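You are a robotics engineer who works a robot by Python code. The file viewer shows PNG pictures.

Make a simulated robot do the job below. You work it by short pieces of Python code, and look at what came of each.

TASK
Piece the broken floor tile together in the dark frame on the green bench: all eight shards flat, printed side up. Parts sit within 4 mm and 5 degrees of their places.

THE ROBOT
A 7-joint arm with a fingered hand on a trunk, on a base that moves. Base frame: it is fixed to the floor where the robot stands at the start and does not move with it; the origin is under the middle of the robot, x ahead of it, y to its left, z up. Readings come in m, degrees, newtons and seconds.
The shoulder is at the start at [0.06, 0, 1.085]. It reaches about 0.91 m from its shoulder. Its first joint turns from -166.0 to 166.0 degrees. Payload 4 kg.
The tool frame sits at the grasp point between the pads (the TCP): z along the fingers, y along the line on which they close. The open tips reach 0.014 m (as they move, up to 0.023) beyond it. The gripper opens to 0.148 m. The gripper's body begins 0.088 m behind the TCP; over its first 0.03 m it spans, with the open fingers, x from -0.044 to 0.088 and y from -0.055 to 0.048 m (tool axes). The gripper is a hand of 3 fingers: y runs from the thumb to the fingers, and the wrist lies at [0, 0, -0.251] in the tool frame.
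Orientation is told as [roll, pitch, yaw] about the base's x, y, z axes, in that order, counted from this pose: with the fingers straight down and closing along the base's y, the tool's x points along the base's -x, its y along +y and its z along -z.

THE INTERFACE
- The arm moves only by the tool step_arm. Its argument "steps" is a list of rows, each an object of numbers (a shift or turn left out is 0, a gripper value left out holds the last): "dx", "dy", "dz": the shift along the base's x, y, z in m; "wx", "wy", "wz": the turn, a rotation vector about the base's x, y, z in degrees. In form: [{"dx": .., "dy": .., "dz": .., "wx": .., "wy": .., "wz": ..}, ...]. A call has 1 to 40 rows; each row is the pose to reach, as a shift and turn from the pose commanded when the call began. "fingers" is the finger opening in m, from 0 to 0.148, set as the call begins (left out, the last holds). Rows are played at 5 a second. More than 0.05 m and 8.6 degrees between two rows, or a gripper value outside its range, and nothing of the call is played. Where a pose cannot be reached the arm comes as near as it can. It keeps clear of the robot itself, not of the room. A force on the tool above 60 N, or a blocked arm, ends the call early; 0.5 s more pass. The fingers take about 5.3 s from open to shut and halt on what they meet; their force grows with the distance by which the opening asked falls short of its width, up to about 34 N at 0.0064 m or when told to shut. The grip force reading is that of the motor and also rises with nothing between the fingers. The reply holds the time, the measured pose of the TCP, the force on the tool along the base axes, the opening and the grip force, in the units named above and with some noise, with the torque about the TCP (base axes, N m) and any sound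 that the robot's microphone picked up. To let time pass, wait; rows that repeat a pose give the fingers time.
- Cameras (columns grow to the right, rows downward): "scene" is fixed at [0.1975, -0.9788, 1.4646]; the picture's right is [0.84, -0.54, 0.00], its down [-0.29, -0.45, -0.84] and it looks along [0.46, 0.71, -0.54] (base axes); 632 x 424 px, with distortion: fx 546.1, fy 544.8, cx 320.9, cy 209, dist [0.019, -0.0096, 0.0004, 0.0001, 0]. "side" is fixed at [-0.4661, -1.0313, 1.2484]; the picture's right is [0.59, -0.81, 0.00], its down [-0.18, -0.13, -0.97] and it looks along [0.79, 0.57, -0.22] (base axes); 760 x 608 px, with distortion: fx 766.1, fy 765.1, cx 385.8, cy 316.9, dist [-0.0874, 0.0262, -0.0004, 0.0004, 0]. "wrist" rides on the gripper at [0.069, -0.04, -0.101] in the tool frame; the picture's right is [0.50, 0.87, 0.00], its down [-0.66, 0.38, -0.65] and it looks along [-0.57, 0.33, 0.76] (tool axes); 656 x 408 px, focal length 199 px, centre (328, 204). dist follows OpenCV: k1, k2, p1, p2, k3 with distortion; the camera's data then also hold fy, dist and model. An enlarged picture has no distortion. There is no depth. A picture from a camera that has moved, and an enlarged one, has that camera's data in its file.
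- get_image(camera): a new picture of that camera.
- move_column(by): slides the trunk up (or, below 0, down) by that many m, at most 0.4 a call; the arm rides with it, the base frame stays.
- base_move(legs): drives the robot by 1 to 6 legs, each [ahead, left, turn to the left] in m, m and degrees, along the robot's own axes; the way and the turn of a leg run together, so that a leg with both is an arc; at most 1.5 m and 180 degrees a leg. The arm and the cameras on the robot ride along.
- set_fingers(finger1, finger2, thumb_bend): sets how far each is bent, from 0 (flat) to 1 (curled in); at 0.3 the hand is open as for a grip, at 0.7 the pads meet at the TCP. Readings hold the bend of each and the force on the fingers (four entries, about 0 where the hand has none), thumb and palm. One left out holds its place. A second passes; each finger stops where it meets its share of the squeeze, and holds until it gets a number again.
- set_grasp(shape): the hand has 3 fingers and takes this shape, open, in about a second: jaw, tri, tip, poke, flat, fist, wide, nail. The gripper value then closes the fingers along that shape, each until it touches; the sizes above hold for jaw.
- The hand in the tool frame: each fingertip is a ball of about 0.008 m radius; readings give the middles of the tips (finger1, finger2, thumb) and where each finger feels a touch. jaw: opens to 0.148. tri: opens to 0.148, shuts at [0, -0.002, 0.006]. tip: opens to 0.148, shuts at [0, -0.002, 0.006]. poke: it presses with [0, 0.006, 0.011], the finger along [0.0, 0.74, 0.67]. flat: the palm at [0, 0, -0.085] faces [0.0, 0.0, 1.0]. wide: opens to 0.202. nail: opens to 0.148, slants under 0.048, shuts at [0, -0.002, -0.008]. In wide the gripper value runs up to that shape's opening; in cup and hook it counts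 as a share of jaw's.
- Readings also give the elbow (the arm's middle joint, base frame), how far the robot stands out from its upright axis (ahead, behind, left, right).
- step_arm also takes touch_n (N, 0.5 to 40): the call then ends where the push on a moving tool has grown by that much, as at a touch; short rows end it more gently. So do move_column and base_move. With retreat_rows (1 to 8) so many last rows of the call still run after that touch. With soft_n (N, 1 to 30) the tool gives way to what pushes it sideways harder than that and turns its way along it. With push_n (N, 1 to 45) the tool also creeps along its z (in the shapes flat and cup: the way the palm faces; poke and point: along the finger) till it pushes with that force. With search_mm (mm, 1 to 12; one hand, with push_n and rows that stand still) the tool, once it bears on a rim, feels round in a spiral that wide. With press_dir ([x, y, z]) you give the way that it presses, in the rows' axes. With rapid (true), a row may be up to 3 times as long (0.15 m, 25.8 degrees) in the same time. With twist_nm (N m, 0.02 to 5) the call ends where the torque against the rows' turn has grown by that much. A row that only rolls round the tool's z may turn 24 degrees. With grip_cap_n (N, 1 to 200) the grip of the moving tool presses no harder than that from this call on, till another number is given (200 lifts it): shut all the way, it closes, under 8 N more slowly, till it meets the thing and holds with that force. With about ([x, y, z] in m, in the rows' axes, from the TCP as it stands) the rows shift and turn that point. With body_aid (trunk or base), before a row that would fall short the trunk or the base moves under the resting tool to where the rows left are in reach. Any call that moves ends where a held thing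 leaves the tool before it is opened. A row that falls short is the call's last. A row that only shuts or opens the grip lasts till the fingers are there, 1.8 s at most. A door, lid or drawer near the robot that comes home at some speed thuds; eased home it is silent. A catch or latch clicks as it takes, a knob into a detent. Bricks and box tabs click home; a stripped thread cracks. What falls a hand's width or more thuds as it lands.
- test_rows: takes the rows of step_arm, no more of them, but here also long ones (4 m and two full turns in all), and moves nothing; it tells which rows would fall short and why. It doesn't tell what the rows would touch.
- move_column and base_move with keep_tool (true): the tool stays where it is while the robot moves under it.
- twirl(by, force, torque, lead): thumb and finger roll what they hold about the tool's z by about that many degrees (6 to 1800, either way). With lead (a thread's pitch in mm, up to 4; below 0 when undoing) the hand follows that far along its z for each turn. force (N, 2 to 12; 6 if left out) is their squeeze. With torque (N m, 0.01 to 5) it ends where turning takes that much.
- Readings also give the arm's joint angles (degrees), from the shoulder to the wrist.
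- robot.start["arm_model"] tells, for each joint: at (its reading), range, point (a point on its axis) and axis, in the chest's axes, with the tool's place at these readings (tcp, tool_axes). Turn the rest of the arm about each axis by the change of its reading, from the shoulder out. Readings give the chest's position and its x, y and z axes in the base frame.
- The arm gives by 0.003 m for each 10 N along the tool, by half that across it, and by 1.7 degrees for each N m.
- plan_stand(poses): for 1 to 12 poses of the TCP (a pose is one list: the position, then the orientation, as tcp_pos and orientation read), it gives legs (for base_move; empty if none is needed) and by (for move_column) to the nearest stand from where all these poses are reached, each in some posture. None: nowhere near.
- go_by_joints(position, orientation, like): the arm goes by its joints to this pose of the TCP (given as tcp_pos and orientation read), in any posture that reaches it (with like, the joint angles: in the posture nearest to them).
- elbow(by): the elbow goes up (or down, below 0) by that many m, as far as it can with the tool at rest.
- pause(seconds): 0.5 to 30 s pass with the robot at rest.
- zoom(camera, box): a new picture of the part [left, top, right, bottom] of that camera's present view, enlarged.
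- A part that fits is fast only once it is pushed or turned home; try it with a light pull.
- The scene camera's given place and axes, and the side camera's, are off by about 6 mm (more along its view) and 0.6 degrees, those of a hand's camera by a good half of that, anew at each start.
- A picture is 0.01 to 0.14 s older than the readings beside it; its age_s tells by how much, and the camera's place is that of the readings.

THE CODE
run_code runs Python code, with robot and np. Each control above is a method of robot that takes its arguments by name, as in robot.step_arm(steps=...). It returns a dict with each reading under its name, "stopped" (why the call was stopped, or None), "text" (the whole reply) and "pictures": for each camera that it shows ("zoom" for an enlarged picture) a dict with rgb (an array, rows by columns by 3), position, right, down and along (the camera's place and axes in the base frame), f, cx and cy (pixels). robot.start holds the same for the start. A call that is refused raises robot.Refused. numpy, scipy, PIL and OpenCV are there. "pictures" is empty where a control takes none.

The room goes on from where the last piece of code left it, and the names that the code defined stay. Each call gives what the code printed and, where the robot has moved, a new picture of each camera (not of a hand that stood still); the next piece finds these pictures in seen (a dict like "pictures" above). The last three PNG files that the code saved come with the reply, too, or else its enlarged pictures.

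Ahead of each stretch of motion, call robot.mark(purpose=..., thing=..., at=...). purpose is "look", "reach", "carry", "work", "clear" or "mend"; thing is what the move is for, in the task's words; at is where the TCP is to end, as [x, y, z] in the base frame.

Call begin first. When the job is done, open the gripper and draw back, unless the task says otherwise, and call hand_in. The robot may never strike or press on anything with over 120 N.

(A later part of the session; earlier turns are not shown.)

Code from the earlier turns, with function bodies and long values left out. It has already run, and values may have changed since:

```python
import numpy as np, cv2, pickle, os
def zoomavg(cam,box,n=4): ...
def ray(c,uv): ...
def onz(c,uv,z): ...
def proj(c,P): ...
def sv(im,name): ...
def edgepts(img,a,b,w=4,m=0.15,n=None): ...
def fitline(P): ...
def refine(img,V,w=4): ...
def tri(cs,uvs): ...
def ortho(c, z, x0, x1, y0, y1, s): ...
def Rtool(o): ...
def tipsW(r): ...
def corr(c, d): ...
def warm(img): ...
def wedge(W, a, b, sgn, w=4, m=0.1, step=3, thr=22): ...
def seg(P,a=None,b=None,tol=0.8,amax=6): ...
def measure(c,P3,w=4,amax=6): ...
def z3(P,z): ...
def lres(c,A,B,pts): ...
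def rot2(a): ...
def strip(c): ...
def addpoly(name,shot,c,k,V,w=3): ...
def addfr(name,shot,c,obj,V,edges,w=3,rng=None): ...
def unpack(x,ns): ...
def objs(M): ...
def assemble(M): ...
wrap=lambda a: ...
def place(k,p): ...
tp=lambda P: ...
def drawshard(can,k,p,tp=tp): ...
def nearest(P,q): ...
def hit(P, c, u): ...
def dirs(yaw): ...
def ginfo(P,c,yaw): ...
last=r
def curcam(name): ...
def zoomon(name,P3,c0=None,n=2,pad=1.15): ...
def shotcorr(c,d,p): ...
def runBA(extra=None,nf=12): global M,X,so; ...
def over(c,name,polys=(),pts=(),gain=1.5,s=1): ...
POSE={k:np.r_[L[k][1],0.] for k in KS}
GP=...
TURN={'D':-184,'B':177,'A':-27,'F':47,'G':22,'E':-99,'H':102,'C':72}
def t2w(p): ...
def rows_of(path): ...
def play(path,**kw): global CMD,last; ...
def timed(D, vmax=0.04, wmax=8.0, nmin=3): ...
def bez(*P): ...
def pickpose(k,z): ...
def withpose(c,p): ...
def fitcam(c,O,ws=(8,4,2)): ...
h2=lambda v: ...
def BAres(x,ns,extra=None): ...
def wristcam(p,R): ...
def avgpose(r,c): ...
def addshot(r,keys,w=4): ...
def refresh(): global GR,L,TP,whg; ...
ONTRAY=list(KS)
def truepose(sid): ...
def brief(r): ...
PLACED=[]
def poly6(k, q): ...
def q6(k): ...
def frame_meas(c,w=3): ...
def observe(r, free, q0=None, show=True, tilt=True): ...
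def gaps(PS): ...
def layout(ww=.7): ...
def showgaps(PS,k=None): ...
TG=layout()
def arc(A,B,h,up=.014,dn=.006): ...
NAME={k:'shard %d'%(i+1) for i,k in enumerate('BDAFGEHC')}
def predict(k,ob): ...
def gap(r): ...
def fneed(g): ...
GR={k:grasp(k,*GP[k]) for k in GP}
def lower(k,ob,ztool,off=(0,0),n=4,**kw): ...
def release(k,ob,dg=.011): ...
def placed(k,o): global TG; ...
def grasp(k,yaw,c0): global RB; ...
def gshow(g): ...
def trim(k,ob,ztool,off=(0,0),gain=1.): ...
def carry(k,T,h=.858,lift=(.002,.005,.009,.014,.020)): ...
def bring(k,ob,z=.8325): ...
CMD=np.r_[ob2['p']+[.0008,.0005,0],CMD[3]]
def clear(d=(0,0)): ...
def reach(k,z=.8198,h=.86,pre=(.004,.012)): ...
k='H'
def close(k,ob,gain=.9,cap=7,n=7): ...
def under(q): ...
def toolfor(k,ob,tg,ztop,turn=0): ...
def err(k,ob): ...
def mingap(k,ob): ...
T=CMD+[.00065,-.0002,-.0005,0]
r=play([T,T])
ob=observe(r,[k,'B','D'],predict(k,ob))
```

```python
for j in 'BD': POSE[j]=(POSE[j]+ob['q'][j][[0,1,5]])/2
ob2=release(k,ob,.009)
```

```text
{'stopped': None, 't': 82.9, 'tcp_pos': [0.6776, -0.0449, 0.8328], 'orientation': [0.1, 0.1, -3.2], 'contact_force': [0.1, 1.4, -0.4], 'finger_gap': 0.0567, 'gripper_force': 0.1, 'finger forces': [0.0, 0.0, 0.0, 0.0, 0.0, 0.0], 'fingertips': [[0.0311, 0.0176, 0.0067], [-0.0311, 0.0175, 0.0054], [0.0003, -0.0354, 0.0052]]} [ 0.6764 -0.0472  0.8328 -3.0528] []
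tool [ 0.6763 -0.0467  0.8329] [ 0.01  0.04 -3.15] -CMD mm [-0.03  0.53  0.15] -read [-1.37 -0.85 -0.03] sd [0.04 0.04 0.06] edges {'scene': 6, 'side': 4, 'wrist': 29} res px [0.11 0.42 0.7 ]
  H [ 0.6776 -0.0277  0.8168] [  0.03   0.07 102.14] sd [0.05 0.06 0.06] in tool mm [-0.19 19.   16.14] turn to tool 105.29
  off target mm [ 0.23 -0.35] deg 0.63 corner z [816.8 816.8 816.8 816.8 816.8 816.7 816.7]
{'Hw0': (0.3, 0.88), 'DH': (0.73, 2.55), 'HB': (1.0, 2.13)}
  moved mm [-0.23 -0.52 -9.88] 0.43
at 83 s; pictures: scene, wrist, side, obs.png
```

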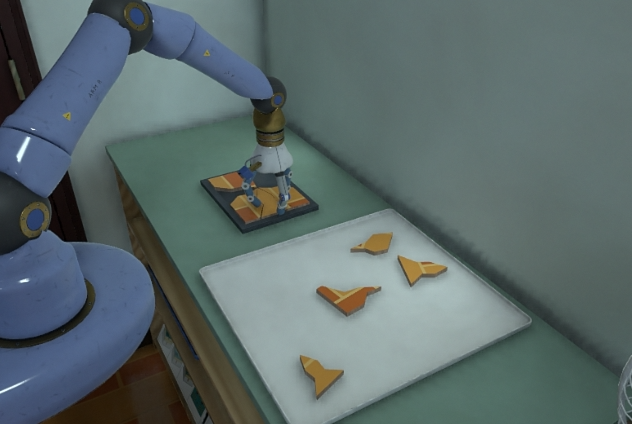

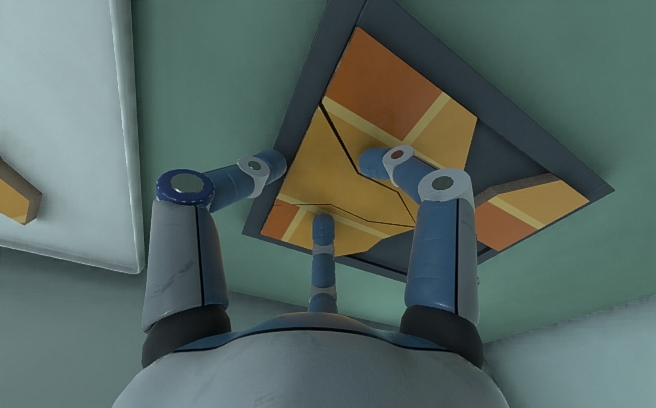

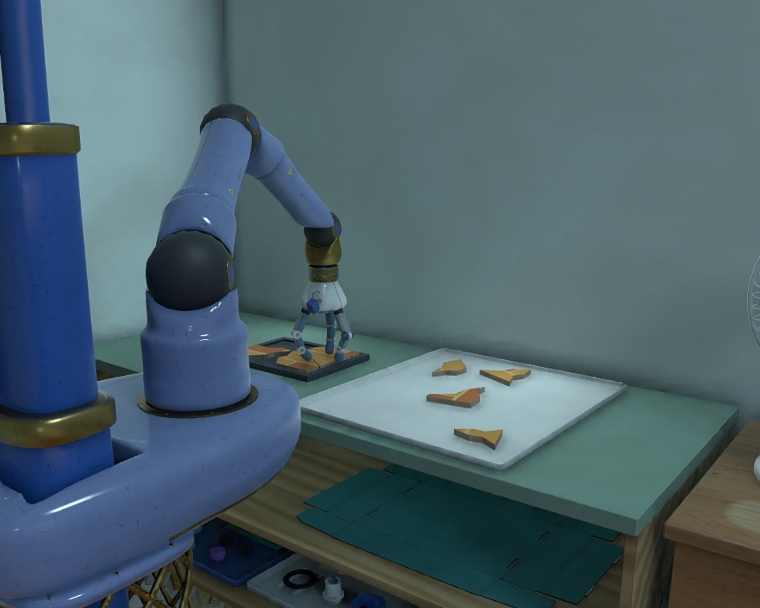

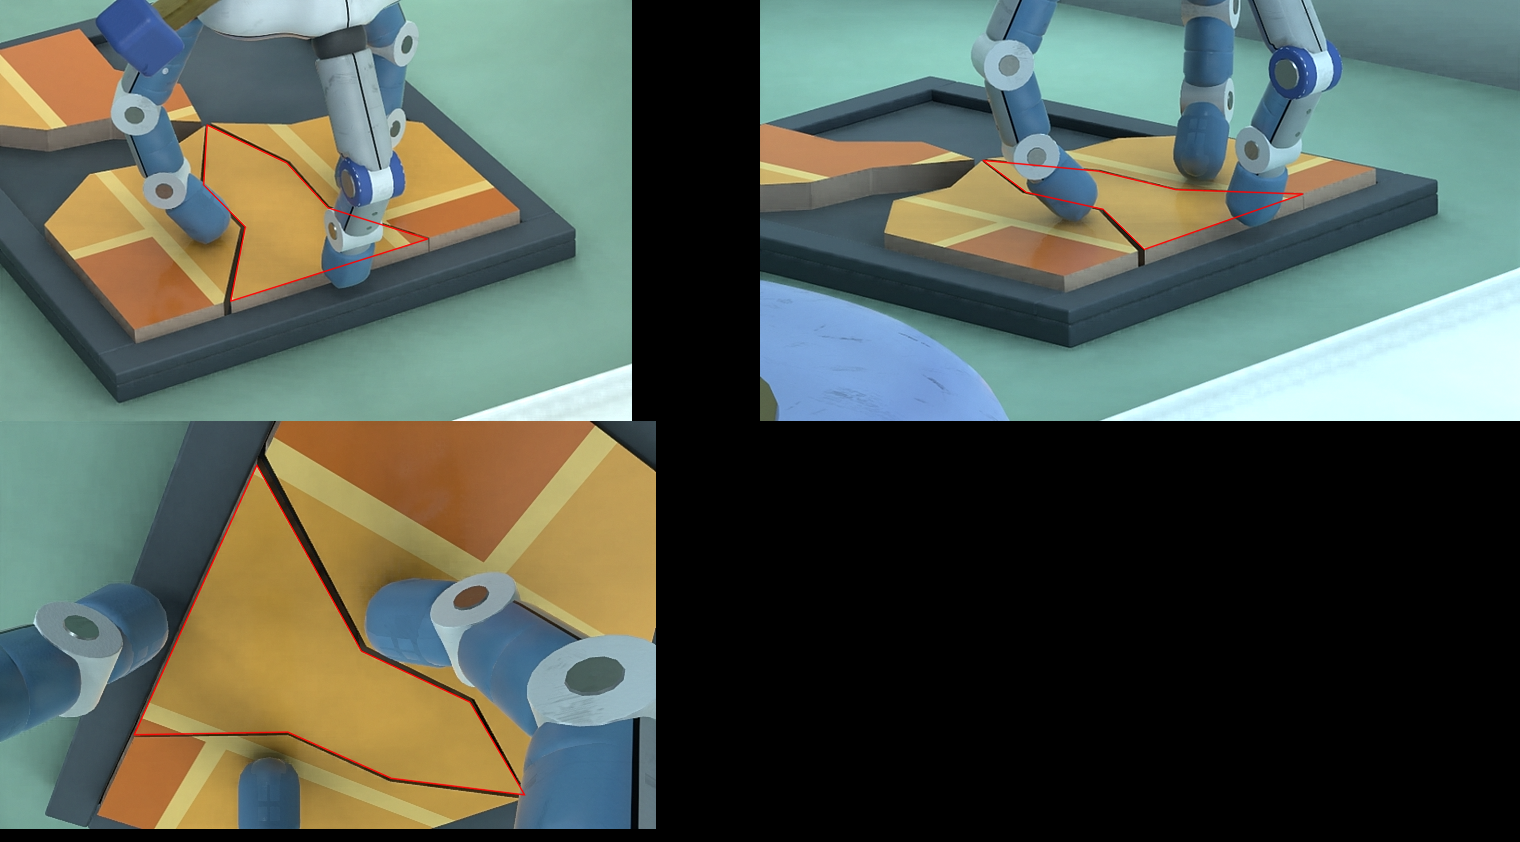

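```python
placed('H',ob2)
def reach(k,off=(0,0,0),h=.86,pre=(.004,.012)):
    g=GR[k];T=pickpose(k,.8194)-np.r_[off,0];ro=g['r9']+.004
    cl=min(nearest(place(j,POSE[j]),t)[0] for j in ONTRAY+PLACED if j!=k for t in T[:2]+dirs(T[3])*ro);assert cl>.016,cl
    pre=[CMD+[0,0,d,0] for d in pre];A=pre[-1] if pre else CMD
    path=np.array(pre+list(timed(arc(A,T+[0,0,.014,0],h,.003,.004),vmax=.04,wmax=8.3))+[T+[0,0,d,0] for d in(.009,.0045,.0015,0,0)])
    t=robot.test_rows(steps=rows_of(path))['text'];print(len(path),t.split('\n')[0]);assert 'every row is in reach' in t,t
    robot.mark(purpose='reach',thing=NAME[k],at=[float(v) for v in T[:3]])
    r=play(path,fingers=gap(ro),grip_cap_n=200);brief(r);return r
k='G';GP[k]=(0,(-6,4));GR[k]=grasp(k,*GP[k]);gshow(GR[k])
reach(k,(-.0003,.001,.0006))
ob=observe(last,[k]);print(pickpose(k,0))
```

```text
0 [-5.9  3.4] 28.7 32.3 [6. 1. 4.] [  7.  28. -32.] [43. 11.  6.] [0.21 0.38 0.42] 14
20 every row is in reach
{'stopped': None, 't': 87.4, 'tcp_pos': [0.8053, -0.3834, 0.8188], 'orientation': [0.0, 0.2, 0.1], 'contact_force': [0.8, -0.2, 2.2], 'finger_gap': 0.0574, 'gripper_force': 0.0, 'finger forces': [0.0, 1.0, 0.0, 0.1, 0.8, 0.1], 'fingertips': [[0.0311, 0.0176, 0.0067], [-0.0323, 0.0182, 0.0062], [-0.0001, -0.0371, 0.0062]]} [ 0.805  -0.3848  0.8188  0.    ] ['touch: [-, [-0.0303, 0.0198, 0.0146], [-0.0017, -0.0402, 0.0158]]']
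tool [ 0.8045 -0.3835  0.8189] [-0.07  0.11  0.08] -CMD mm [-0.48  1.35  0.09] -read [-0.75  0.86  0.48] sd [0.12 0.09 0.14] edges {'scene': 6, 'side': 6, 'wrist': 10} res px [0.09 0.22 0.36]
  G [ 0.8106 -0.3872  0.8129] [0.1  0.01 0.04] sd [0.1  0.09 0.07] in tool mm [-6.06 -3.75  6.  ] turn to tool -0.04
[ 0.8047 -0.3838  0.      0.    ]
at 87 s; pictures: scene, wrist, side, obs.png
```

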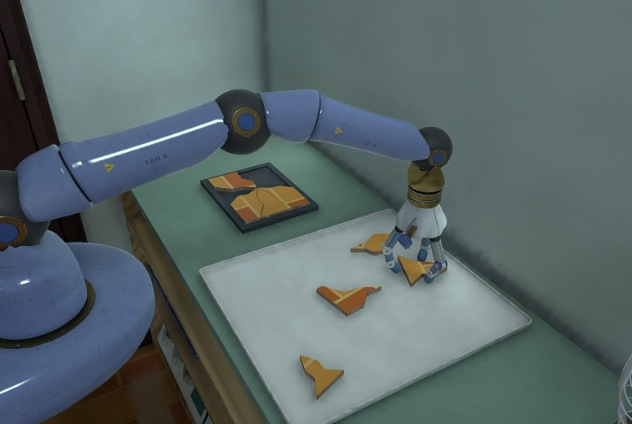

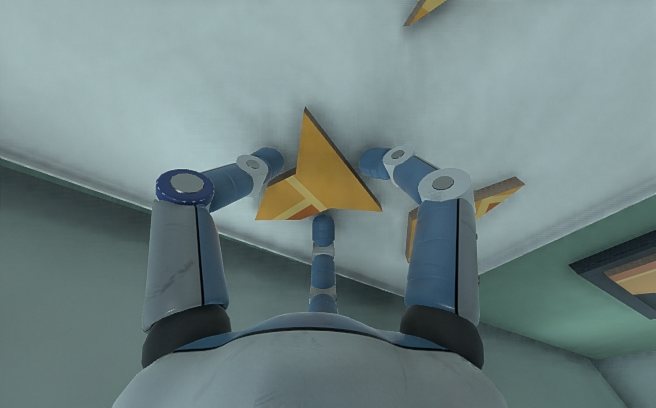

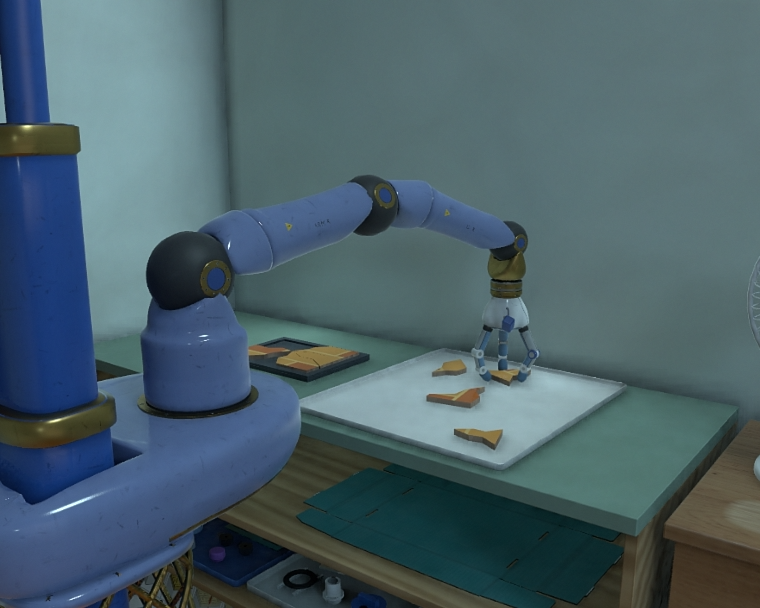

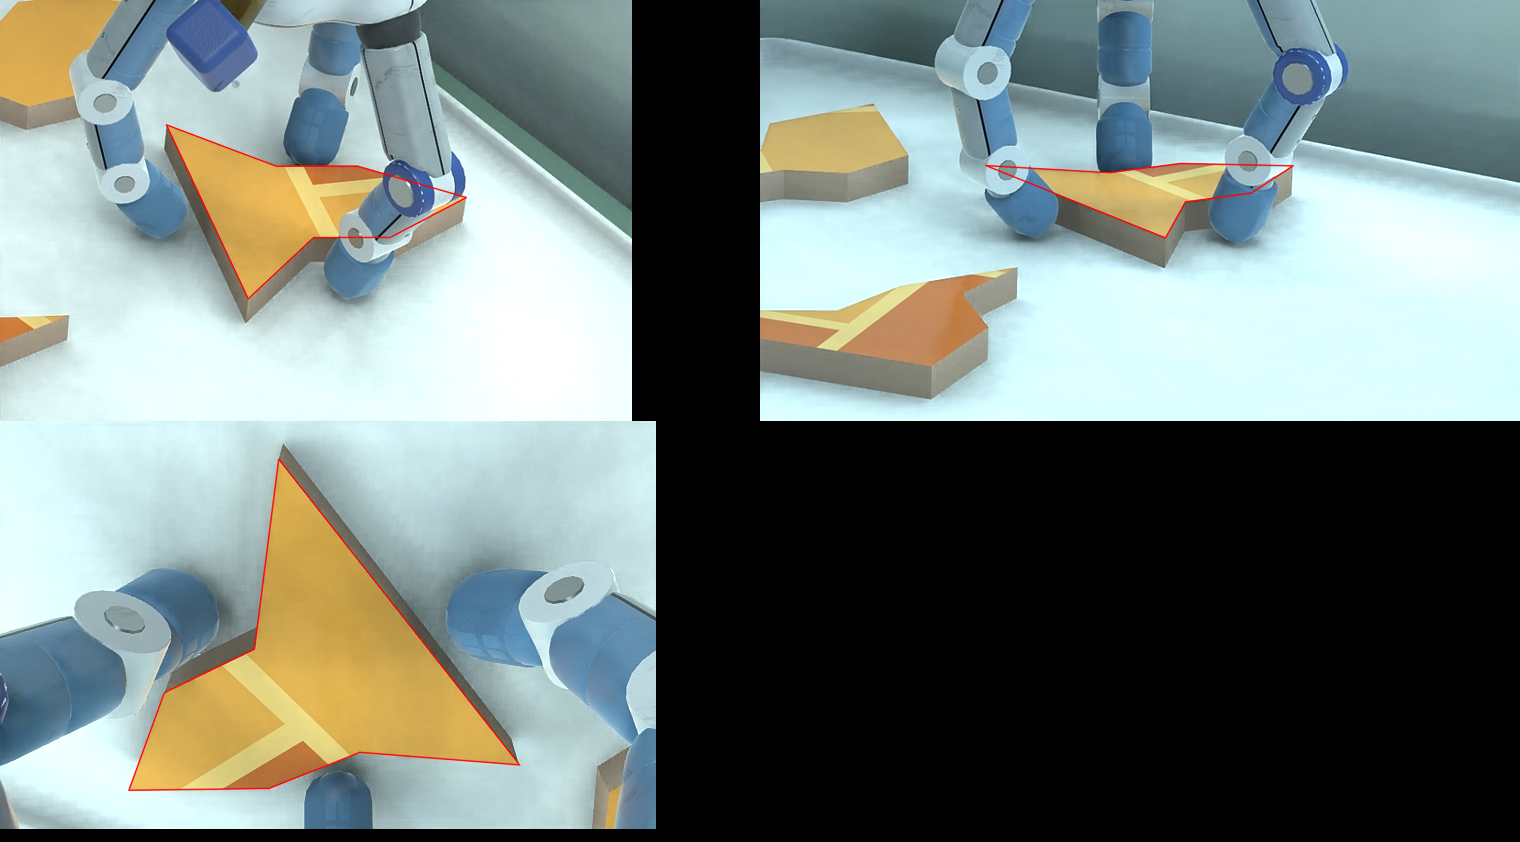

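```python
ob['p'][2]-=.0004
ob=close(k,ob)
```

```text
[ 0.0002 -0.0003 -0.0004 -0.0754]
{'stopped': None, 't': 88.9, 'tcp_pos': [0.8059, -0.383, 0.8177], 'orientation': [-0.1, -0.1, 0.2], 'contact_force': [-0.1, 0.2, 2.6], 'finger_gap': 0.0451, 'gripper_force': 7.3, 'finger forces': [4.9, 5.5, 0.0, 0.1, 4.5, 0.0], 'fingertips': [[0.0244, 0.0136, 0.0045], [-0.024, 0.0138, 0.0055], [0.0004, -0.028, 0.0054]]} [ 0.8051 -0.3851  0.8184 -0.0754] ['touch: [[0.0191, 0.0108, 0.0046], [-0.0213, 0.0102, 0.0071], [-0.0039, -0.024, 0.0051]]']
[-0.25, 0.32, 1.81]
tool [ 0.8045 -0.3838  0.8179] [-0.02 -0.1   0.07] -CMD mm [-0.68  1.35 -0.49] -read [-1.46 -0.01  0.24] sd [0.11 0.1  0.13] edges {'scene': 5, 'side': 6, 'wrist': 10} res px [0.06 0.13 0.72]
  G [ 0.8114 -0.3882  0.8128] [0.04 0.03 0.17] sd [0.1  0.09 0.07] in tool mm [-6.94 -4.41  5.09] turn to tool 0.11
at 89 s; pictures: scene, wrist, side, obs.png
```

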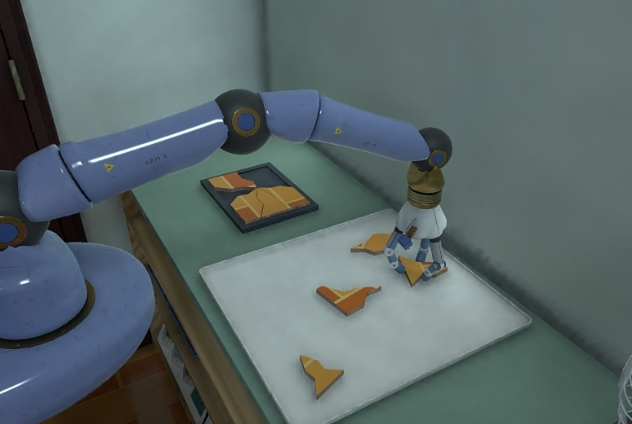

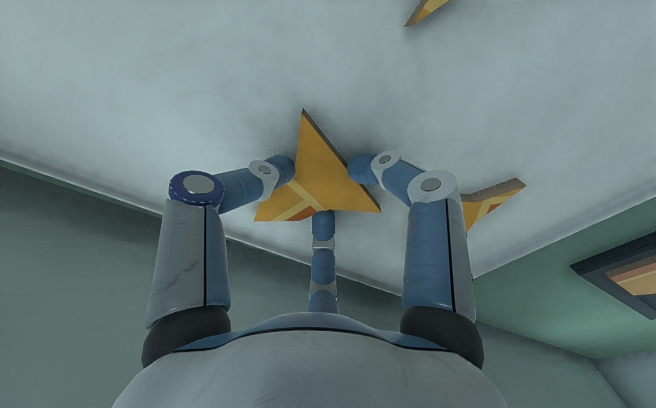

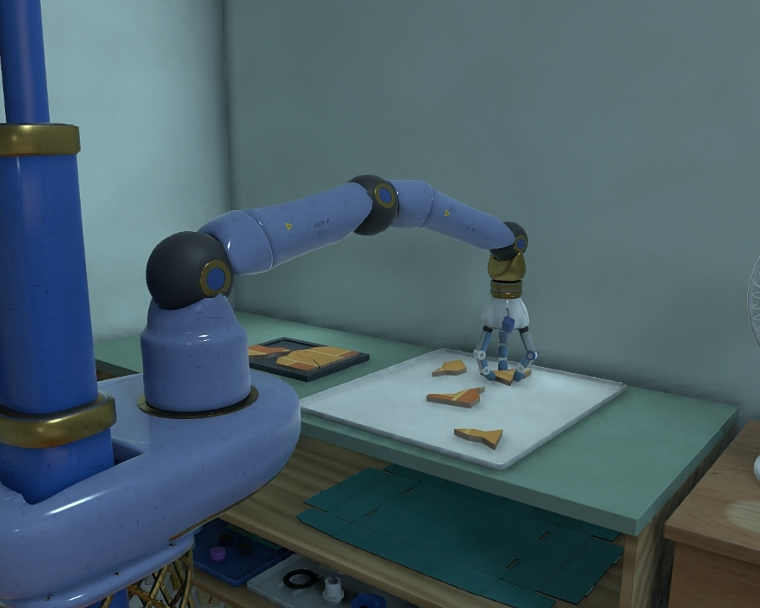

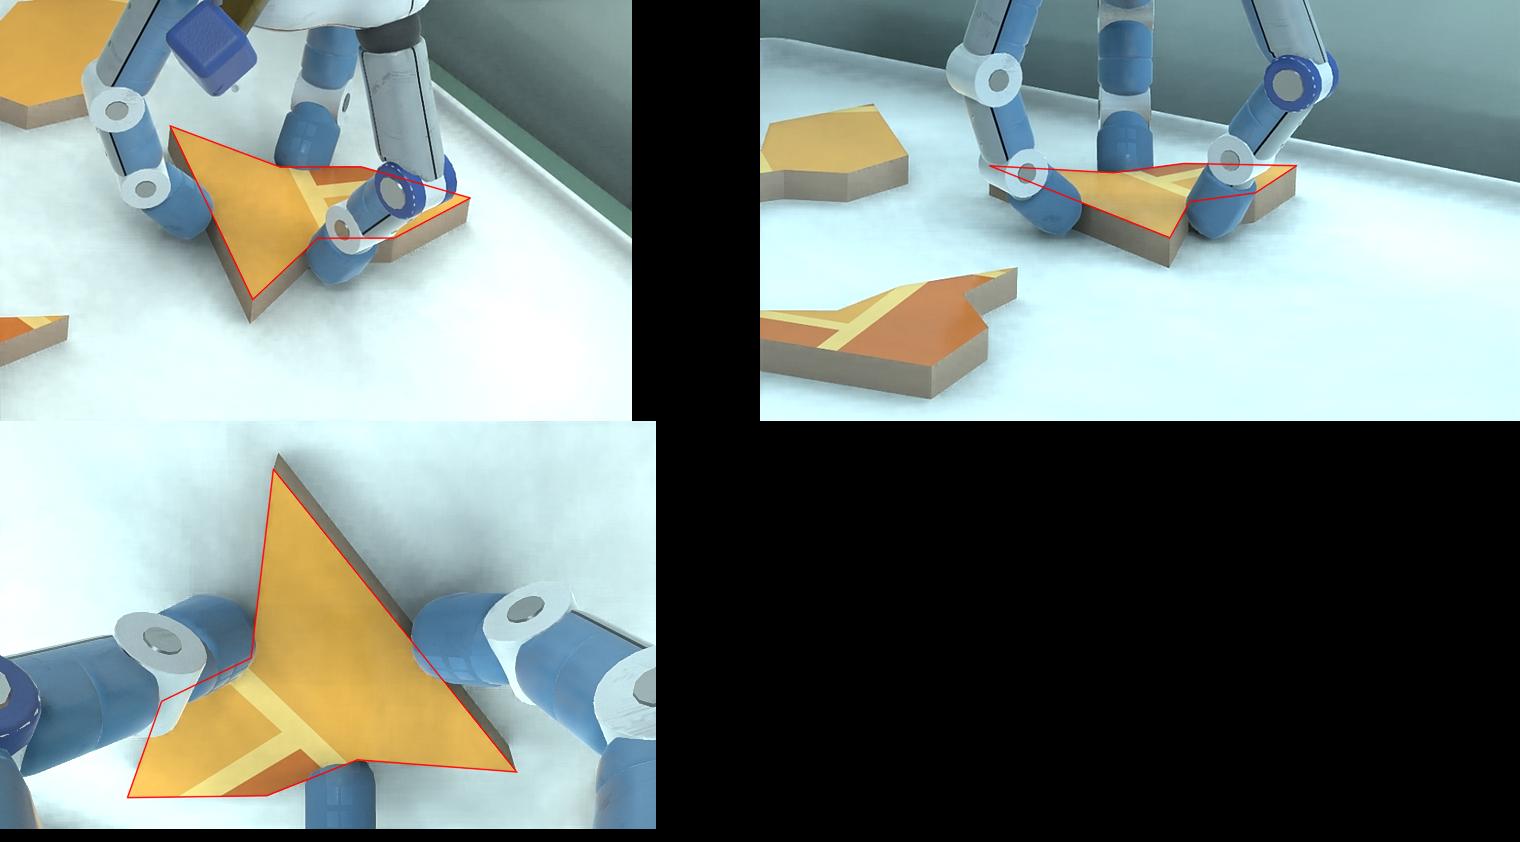

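```python
def look(k,ob,nb):
    global TG
    o=observe(last,[k]+list(nb),predict(k,ob))
    for j in nb:
        d=o['q'][j][[0,1,5]]-POSE[j]
        if np.linalg.norm(d[:2])<.0007 and abs(o['q'][j][2]-.8168)<.0004: POSE[j]=POSE[j]+d*.6
        else: print('  check',j,d*[1000,1000,57.3])
    TG=layout();err(k,o);return o
def bring(k,ob,z,nb=''):
    ONTRAY.remove(k);T=toolfor(k,ob,TG[k],z,TURN[k]);T[:3]+=ob['p']-ob['cmd'][:3]+[.0003,.0002,.0003];print(T)
    carry(k,T)
    if last['stopped'] is None: ob=look(k,ob,nb)
    return ob
ob=bring(k,ob,.8335,'AD')
```

```text
[ 0.6208  0.0609  0.8389 21.4622]
25 every row is in reach
{'stopped': None, 't': 94.0, 'tcp_pos': [0.6211, 0.061, 0.8364], 'orientation': [0.3, -0.1, 21.2], 'contact_force': [0.3, 0.2, -1.4], 'finger_gap': 0.0437, 'gripper_force': 7.3, 'finger forces': [3.3, 4.7, 0.0, 0.0, 4.7, 0.1], 'fingertips': [[0.0238, 0.0125, 0.0047], [-0.0243, 0.0125, 0.0052], [0.0, -0.029, 0.0057]]} [ 0.6208  0.0609  0.8389 21.4622] ['touch: [[0.0182, 0.0111, 0.0057], [-0.0213, 0.0083, 0.0051], [-0.0024, -0.024, 0.0052]]']
tool [0.6203 0.0604 0.8366] [ 0.29 -0.19 21.2 ] -CMD mm [-0.54 -0.44 -2.3 ] -read [-1.05 -0.81  0.53] sd [0.08 0.1  0.09] edges {'scene': 13, 'side': 13, 'wrist': 25} res px [0.13 0.43 0.78]
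  G [0.6288 0.0581 0.8313] [ 0.06 -0.06 20.73] sd [0.1  0.12 0.08] in tool mm [-7.14 -5.26  5.27] turn to tool -0.47
  A [0.6448 0.1121 0.817 ] [ -0.15  -0.02 -26.8 ] sd [0.13 0.22 0.15] in tool mm [-41.46  39.26  19.9 ] turn to tool -48.0
  D [ 0.6298 -0.0111  0.8168] [ -0.03  -0.04 175.99] sd [0.07 0.1  0.06] in tool mm [ 17.08 -70.21  19.37] turn to tool 154.79
  off target mm [ 0.23 -1.08] deg -0.99 corner z [831.3 831.3 831.3 831.3 831.3 831.3 831.2]
{'Gw1': (0.27, 1.91), 'AG': (0.83, 3.19), 'GD': (-0.16, 1.0)}
at 94 s; pictures: scene, wrist, side, obs.png
```

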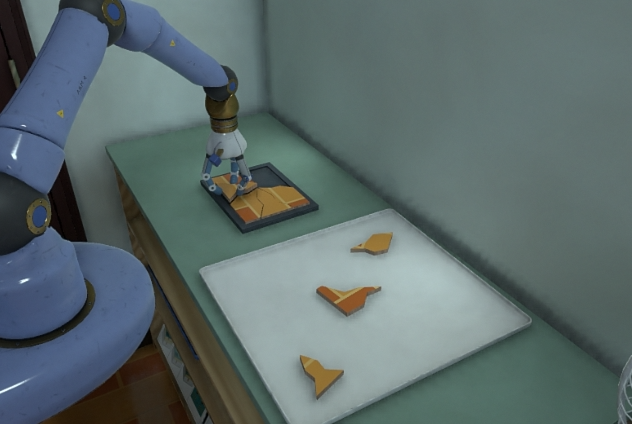

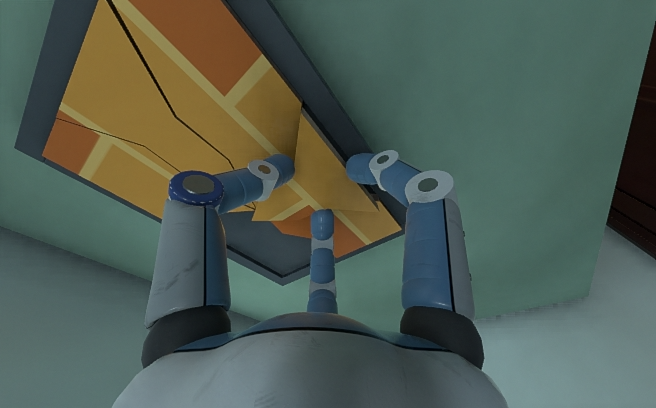

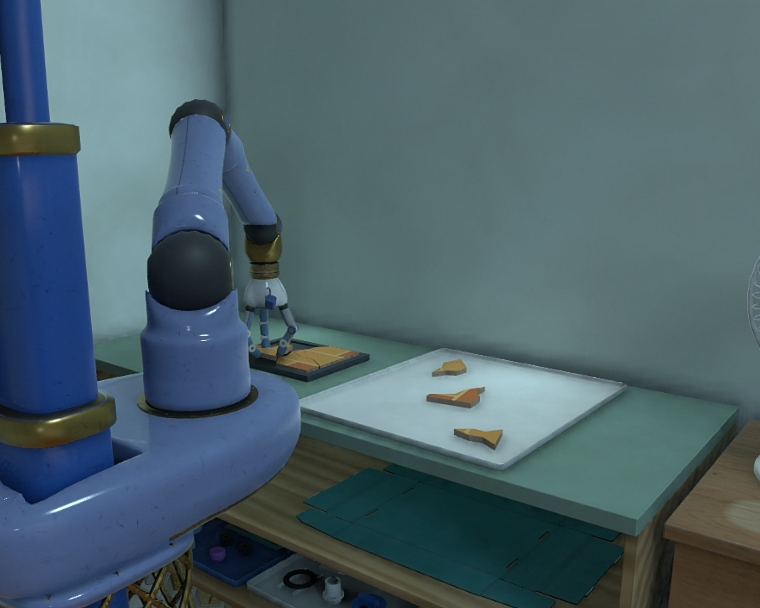

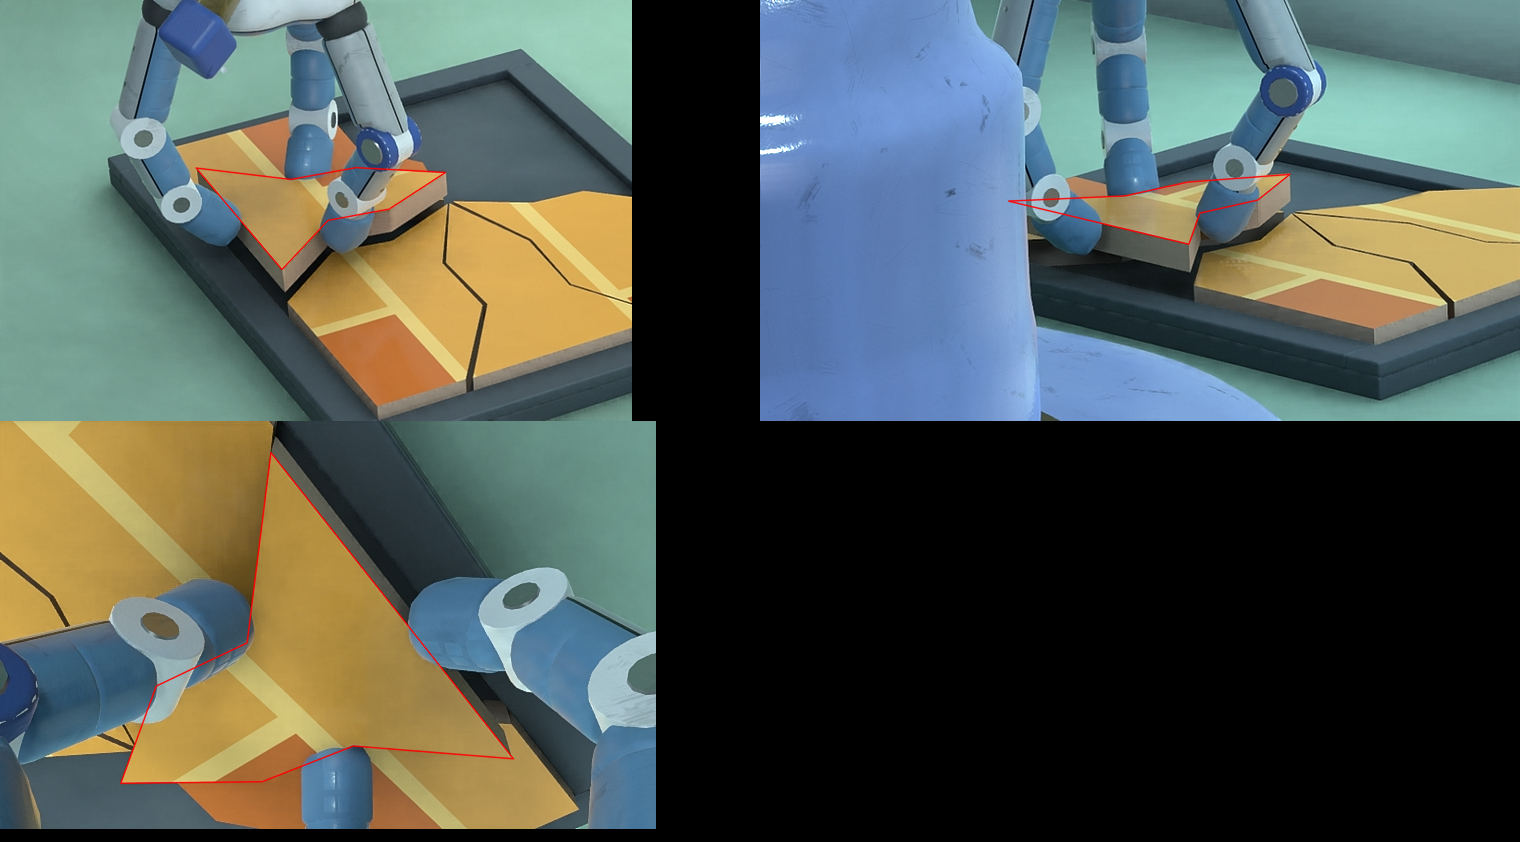

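```python
lower(k,ob,.8329,(0,-.0001),n=3)
ob=look(k,ob,'AD')
```

```text
{'stopped': None, 't': 95.0, 'tcp_pos': [0.6216, 0.0628, 0.8318], 'orientation': [-0.2, -0.4, 22.2], 'contact_force': [0.3, -0.7, -0.8], 'finger_gap': 0.0437, 'gripper_force': 6.9, 'finger forces': [3.3, 4.6, 0.1, 0.0, 4.7, 0.1], 'fingertips': [[0.0238, 0.0125, 0.0047], [-0.0243, 0.0125, 0.0052], [0.0, -0.029, 0.0057]]} [ 0.6206  0.0617  0.8352 22.4474] ['touch: [[0.019, 0.0111, 0.0053], [-0.021, 0.0081, 0.0046], [-0.0029, -0.0239, 0.005]]']
tool [0.6209 0.061  0.833 ] [-0.1  -0.46 22.22] -CMD mm [ 0.39 -0.74 -2.21] -read [-0.33 -1.29  0.37] sd [0.07 0.1  0.08] edges {'scene': 14, 'side': 12, 'wrist': 25} res px [0.09 0.32 1.1 ]
  G [0.6298 0.0589 0.8273] [-0.55 -0.65 21.71] sd [0.09 0.11 0.08] in tool mm [-7.35 -5.26  5.75] turn to tool -0.51
  A [0.6448 0.1121 0.8169] [ -0.08  -0.01 -26.74] sd [0.12 0.21 0.13] in tool mm [-41.32  38.32  16.35] turn to tool -48.96
  D [ 0.6298 -0.0111  0.8168] [ -0.04  -0.13 175.96] sd [0.07 0.1  0.07] in tool mm [ 19.18 -70.03  16.14] turn to tool 153.74
  off target mm [ 1.25 -0.48] deg -0.02 corner z [826.5 827.1 827.5 828.  827.8 827.5 827.4]
{'Gw1': (2.03, 2.13), 'AG': (0.6, 2.02), 'GD': (-0.01, 1.4)}
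at 95 s; pictures: scene, wrist, side, obs.png
```

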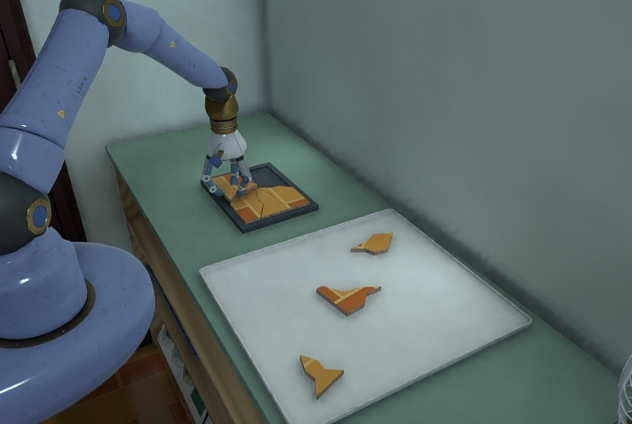

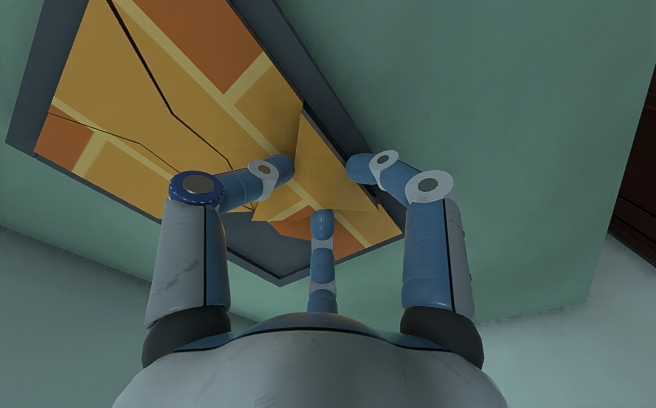

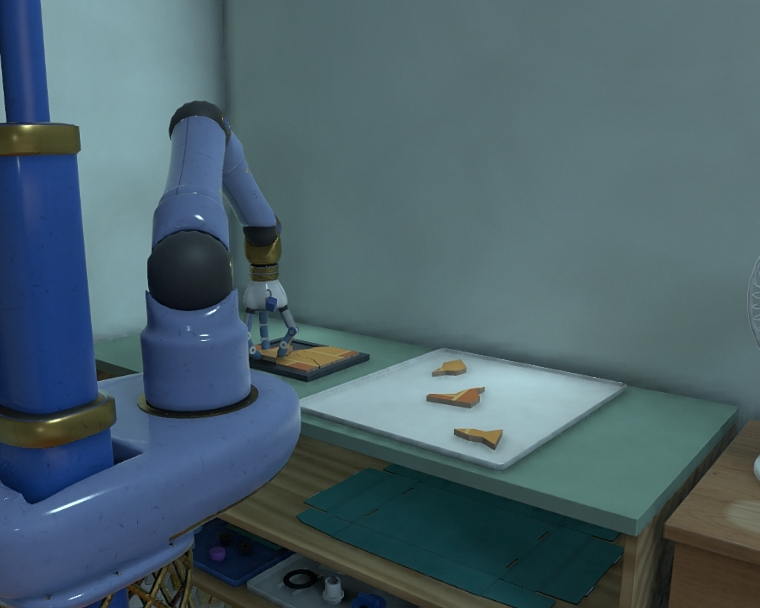

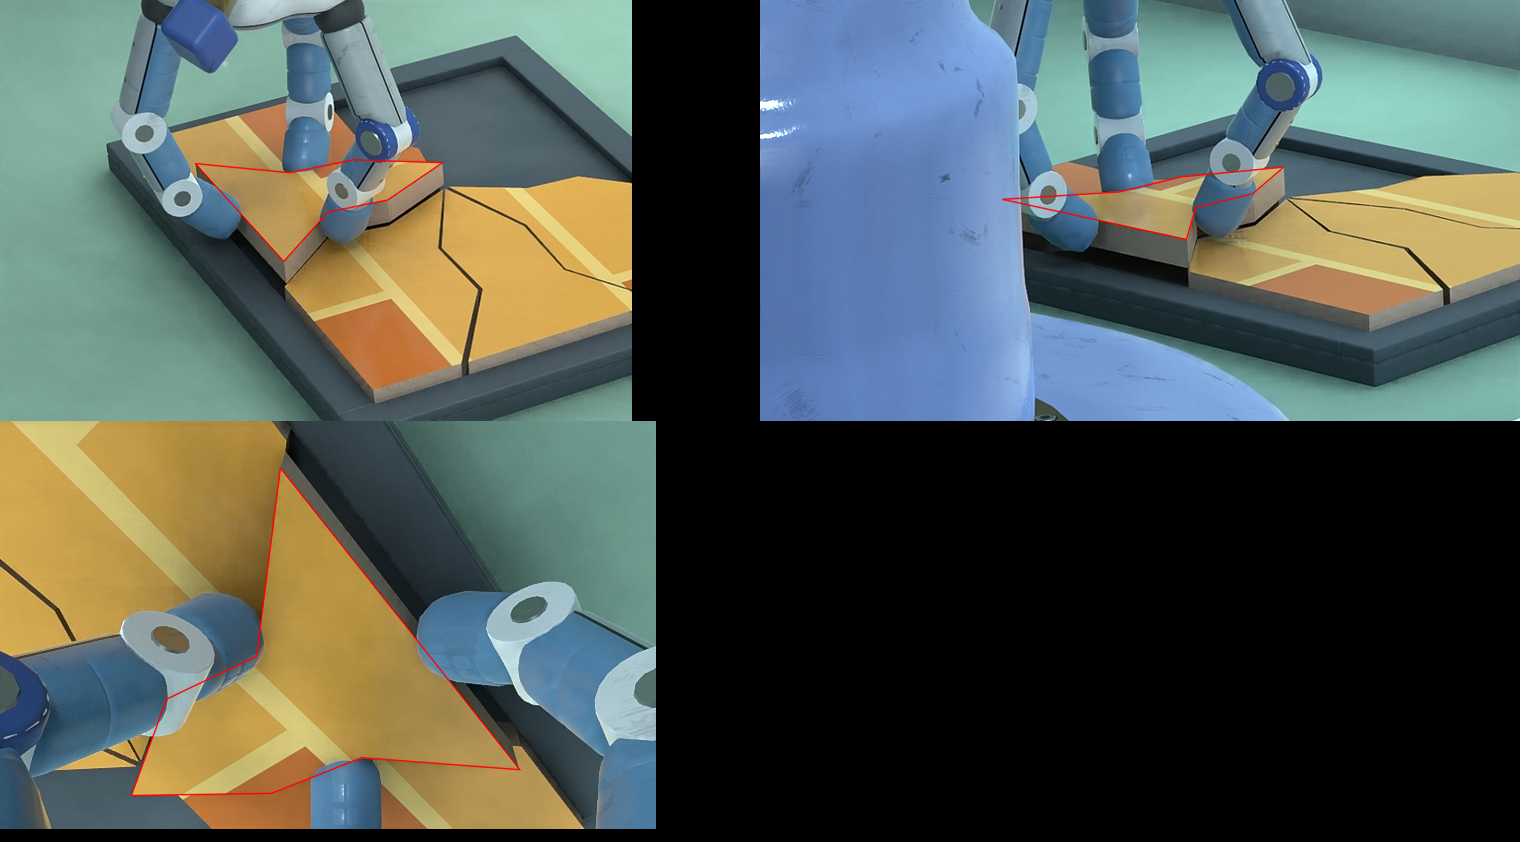

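```python
T=CMD+[-.0008,.0004,-.0004,0];r=play([T,T]);brief(r)
ob=look(k,ob,'AD')
```

```text
{'stopped': None, 't': 95.5, 'tcp_pos': [0.6215, 0.0632, 0.8325], 'orientation': [-0.2, -0.4, 22.2], 'contact_force': [0.9, -0.1, -0.6], 'finger_gap': 0.0437, 'gripper_force': 6.5, 'finger forces': [3.3, 4.5, 0.1, 0.1, 4.8, 0.1], 'fingertips': [[0.0238, 0.0125, 0.0047], [-0.0243, 0.0125, 0.0052], [0.0, -0.029, 0.0057]]} [ 0.6198  0.0621  0.8348 22.4474] ['touch: [[0.0179, 0.0105, 0.0047], [-0.0199, 0.0086, 0.0043], [-0.0029, -0.0248, 0.0047]]']
tool [0.6203 0.062  0.8323] [-0.11 -0.44 22.19] -CMD mm [ 0.5  -0.14 -2.46] -read [-0.53 -1.34  0.09] sd [0.07 0.1  0.08] edges {'scene': 14, 'side': 12, 'wrist': 26} res px [0.12 0.31 0.99]
  G [0.6291 0.0599 0.8266] [-0.61 -0.66 21.7 ] sd [0.09 0.11 0.08] in tool mm [-7.36 -5.3   5.8 ] turn to tool -0.49
  A [0.6449 0.112  0.8169] [ -0.07   0.03 -26.73] sd [0.12 0.21 0.13] in tool mm [-41.63  37.07  15.69] turn to tool -48.92
  D [ 0.6298 -0.0111  0.8168] [ -0.03  -0.13 175.97] sd [0.07 0.11 0.07] in tool mm [ 18.83 -71.22  15.51] turn to tool 153.77
  off target mm [0.57 0.45] deg -0.03 corner z [825.8 826.4 826.8 827.3 827.1 826.8 826.7]
{'Gw1': (1.33, 1.44), 'AG': (0.4, 1.21), 'GD': (1.17, 2.18)}
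at 96 s; pictures: scene, wrist, side, obs.png
```

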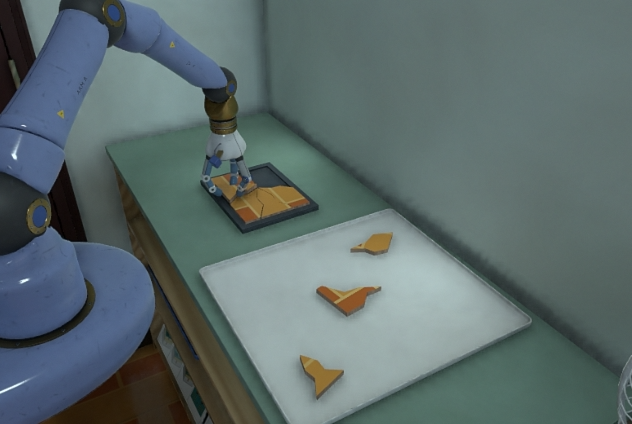

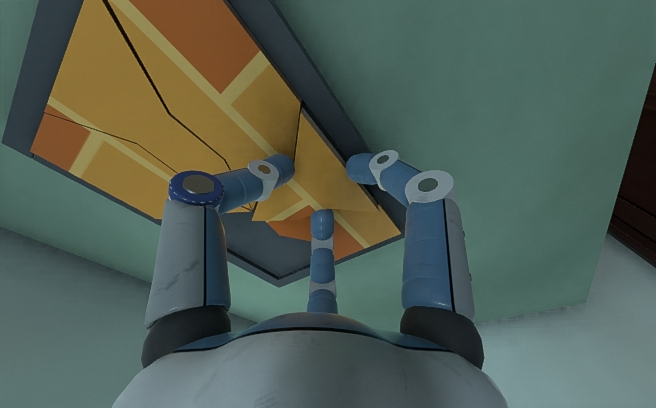

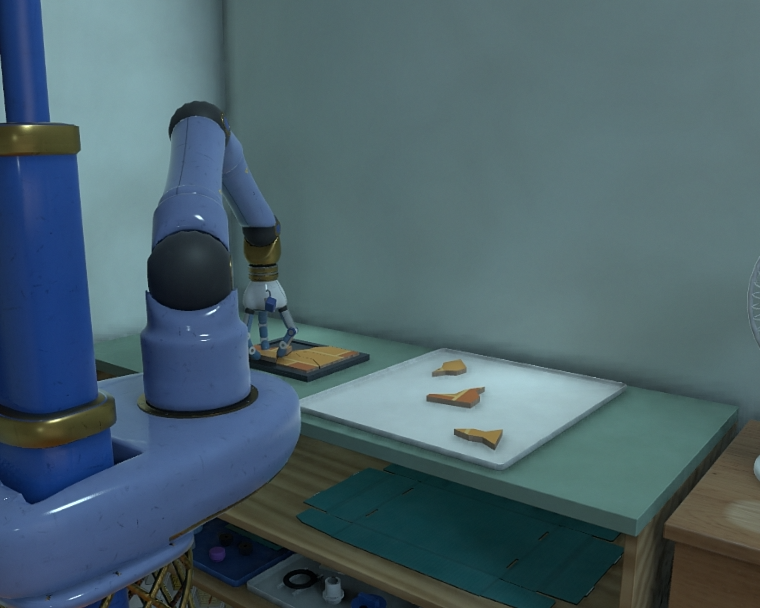

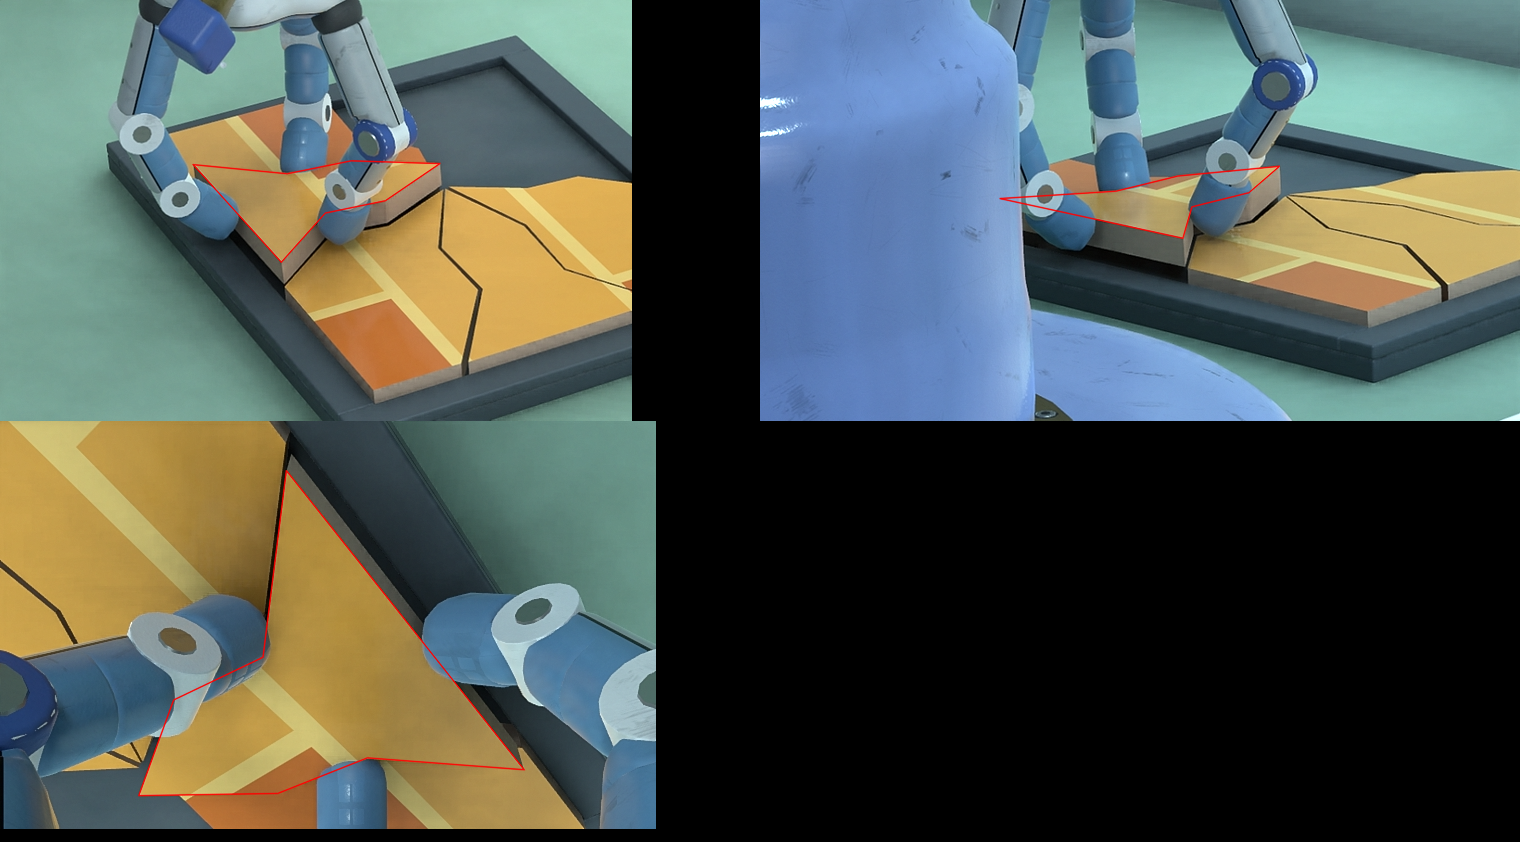

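```python
T=CMD+[-.0004,-.0003,-.0003,0];r=play([T,T]);brief(r)
ob=look(k,ob,'AD')
```

```text
{'stopped': None, 't': 96.0, 'tcp_pos': [0.6204, 0.0626, 0.8322], 'orientation': [-0.2, -0.4, 22.2], 'contact_force': [0.2, 0.0, -0.1], 'finger_gap': 0.0437, 'gripper_force': 6.9, 'finger forces': [3.4, 5.7, 0.0, 0.0, 4.9, 0.0], 'fingertips': [[0.0238, 0.0125, 0.0047], [-0.0243, 0.0125, 0.0052], [0.0, -0.029, 0.0057]]} [ 0.6194  0.0618  0.8345 22.4474] ['touch: [[0.0183, 0.0108, 0.0049], [-0.0208, 0.0102, 0.0066], [-0.0025, -0.0234, 0.0055]]']
tool [0.6197 0.0614 0.8322] [-0.11 -0.4  22.18] -CMD mm [ 0.37 -0.43 -2.29] -read [-0.46 -0.91 -0.46] sd [0.07 0.1  0.08] edges {'scene': 15, 'side': 13, 'wrist': 26} res px [0.12 0.32 0.89]
  G [0.6286 0.0593 0.8264] [-0.81 -0.84 21.66] sd [0.09 0.11 0.09] in tool mm [-7.42 -5.29  5.88] turn to tool -0.52
  A [0.6449 0.1121 0.8169] [ -0.12   0.01 -26.82] sd [0.11 0.21 0.12] in tool mm [-42.35  37.54  15.53] turn to tool -49.0
  D [ 0.6298 -0.0111  0.8168] [ -0.03  -0.09 175.98] sd [0.07 0.11 0.07] in tool mm [ 18.12 -70.87  15.42] turn to tool 153.8
  off target mm [ 0.11 -0.17] deg -0.06 corner z [825.3 826.1 826.6 827.3 827.  826.6 826.5]
{'Gw1': (0.86, 1.04), 'AG': (1.18, 1.94), 'GD': (1.02, 1.49)}
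at 96 s; pictures: scene, wrist, side, obs.png
```

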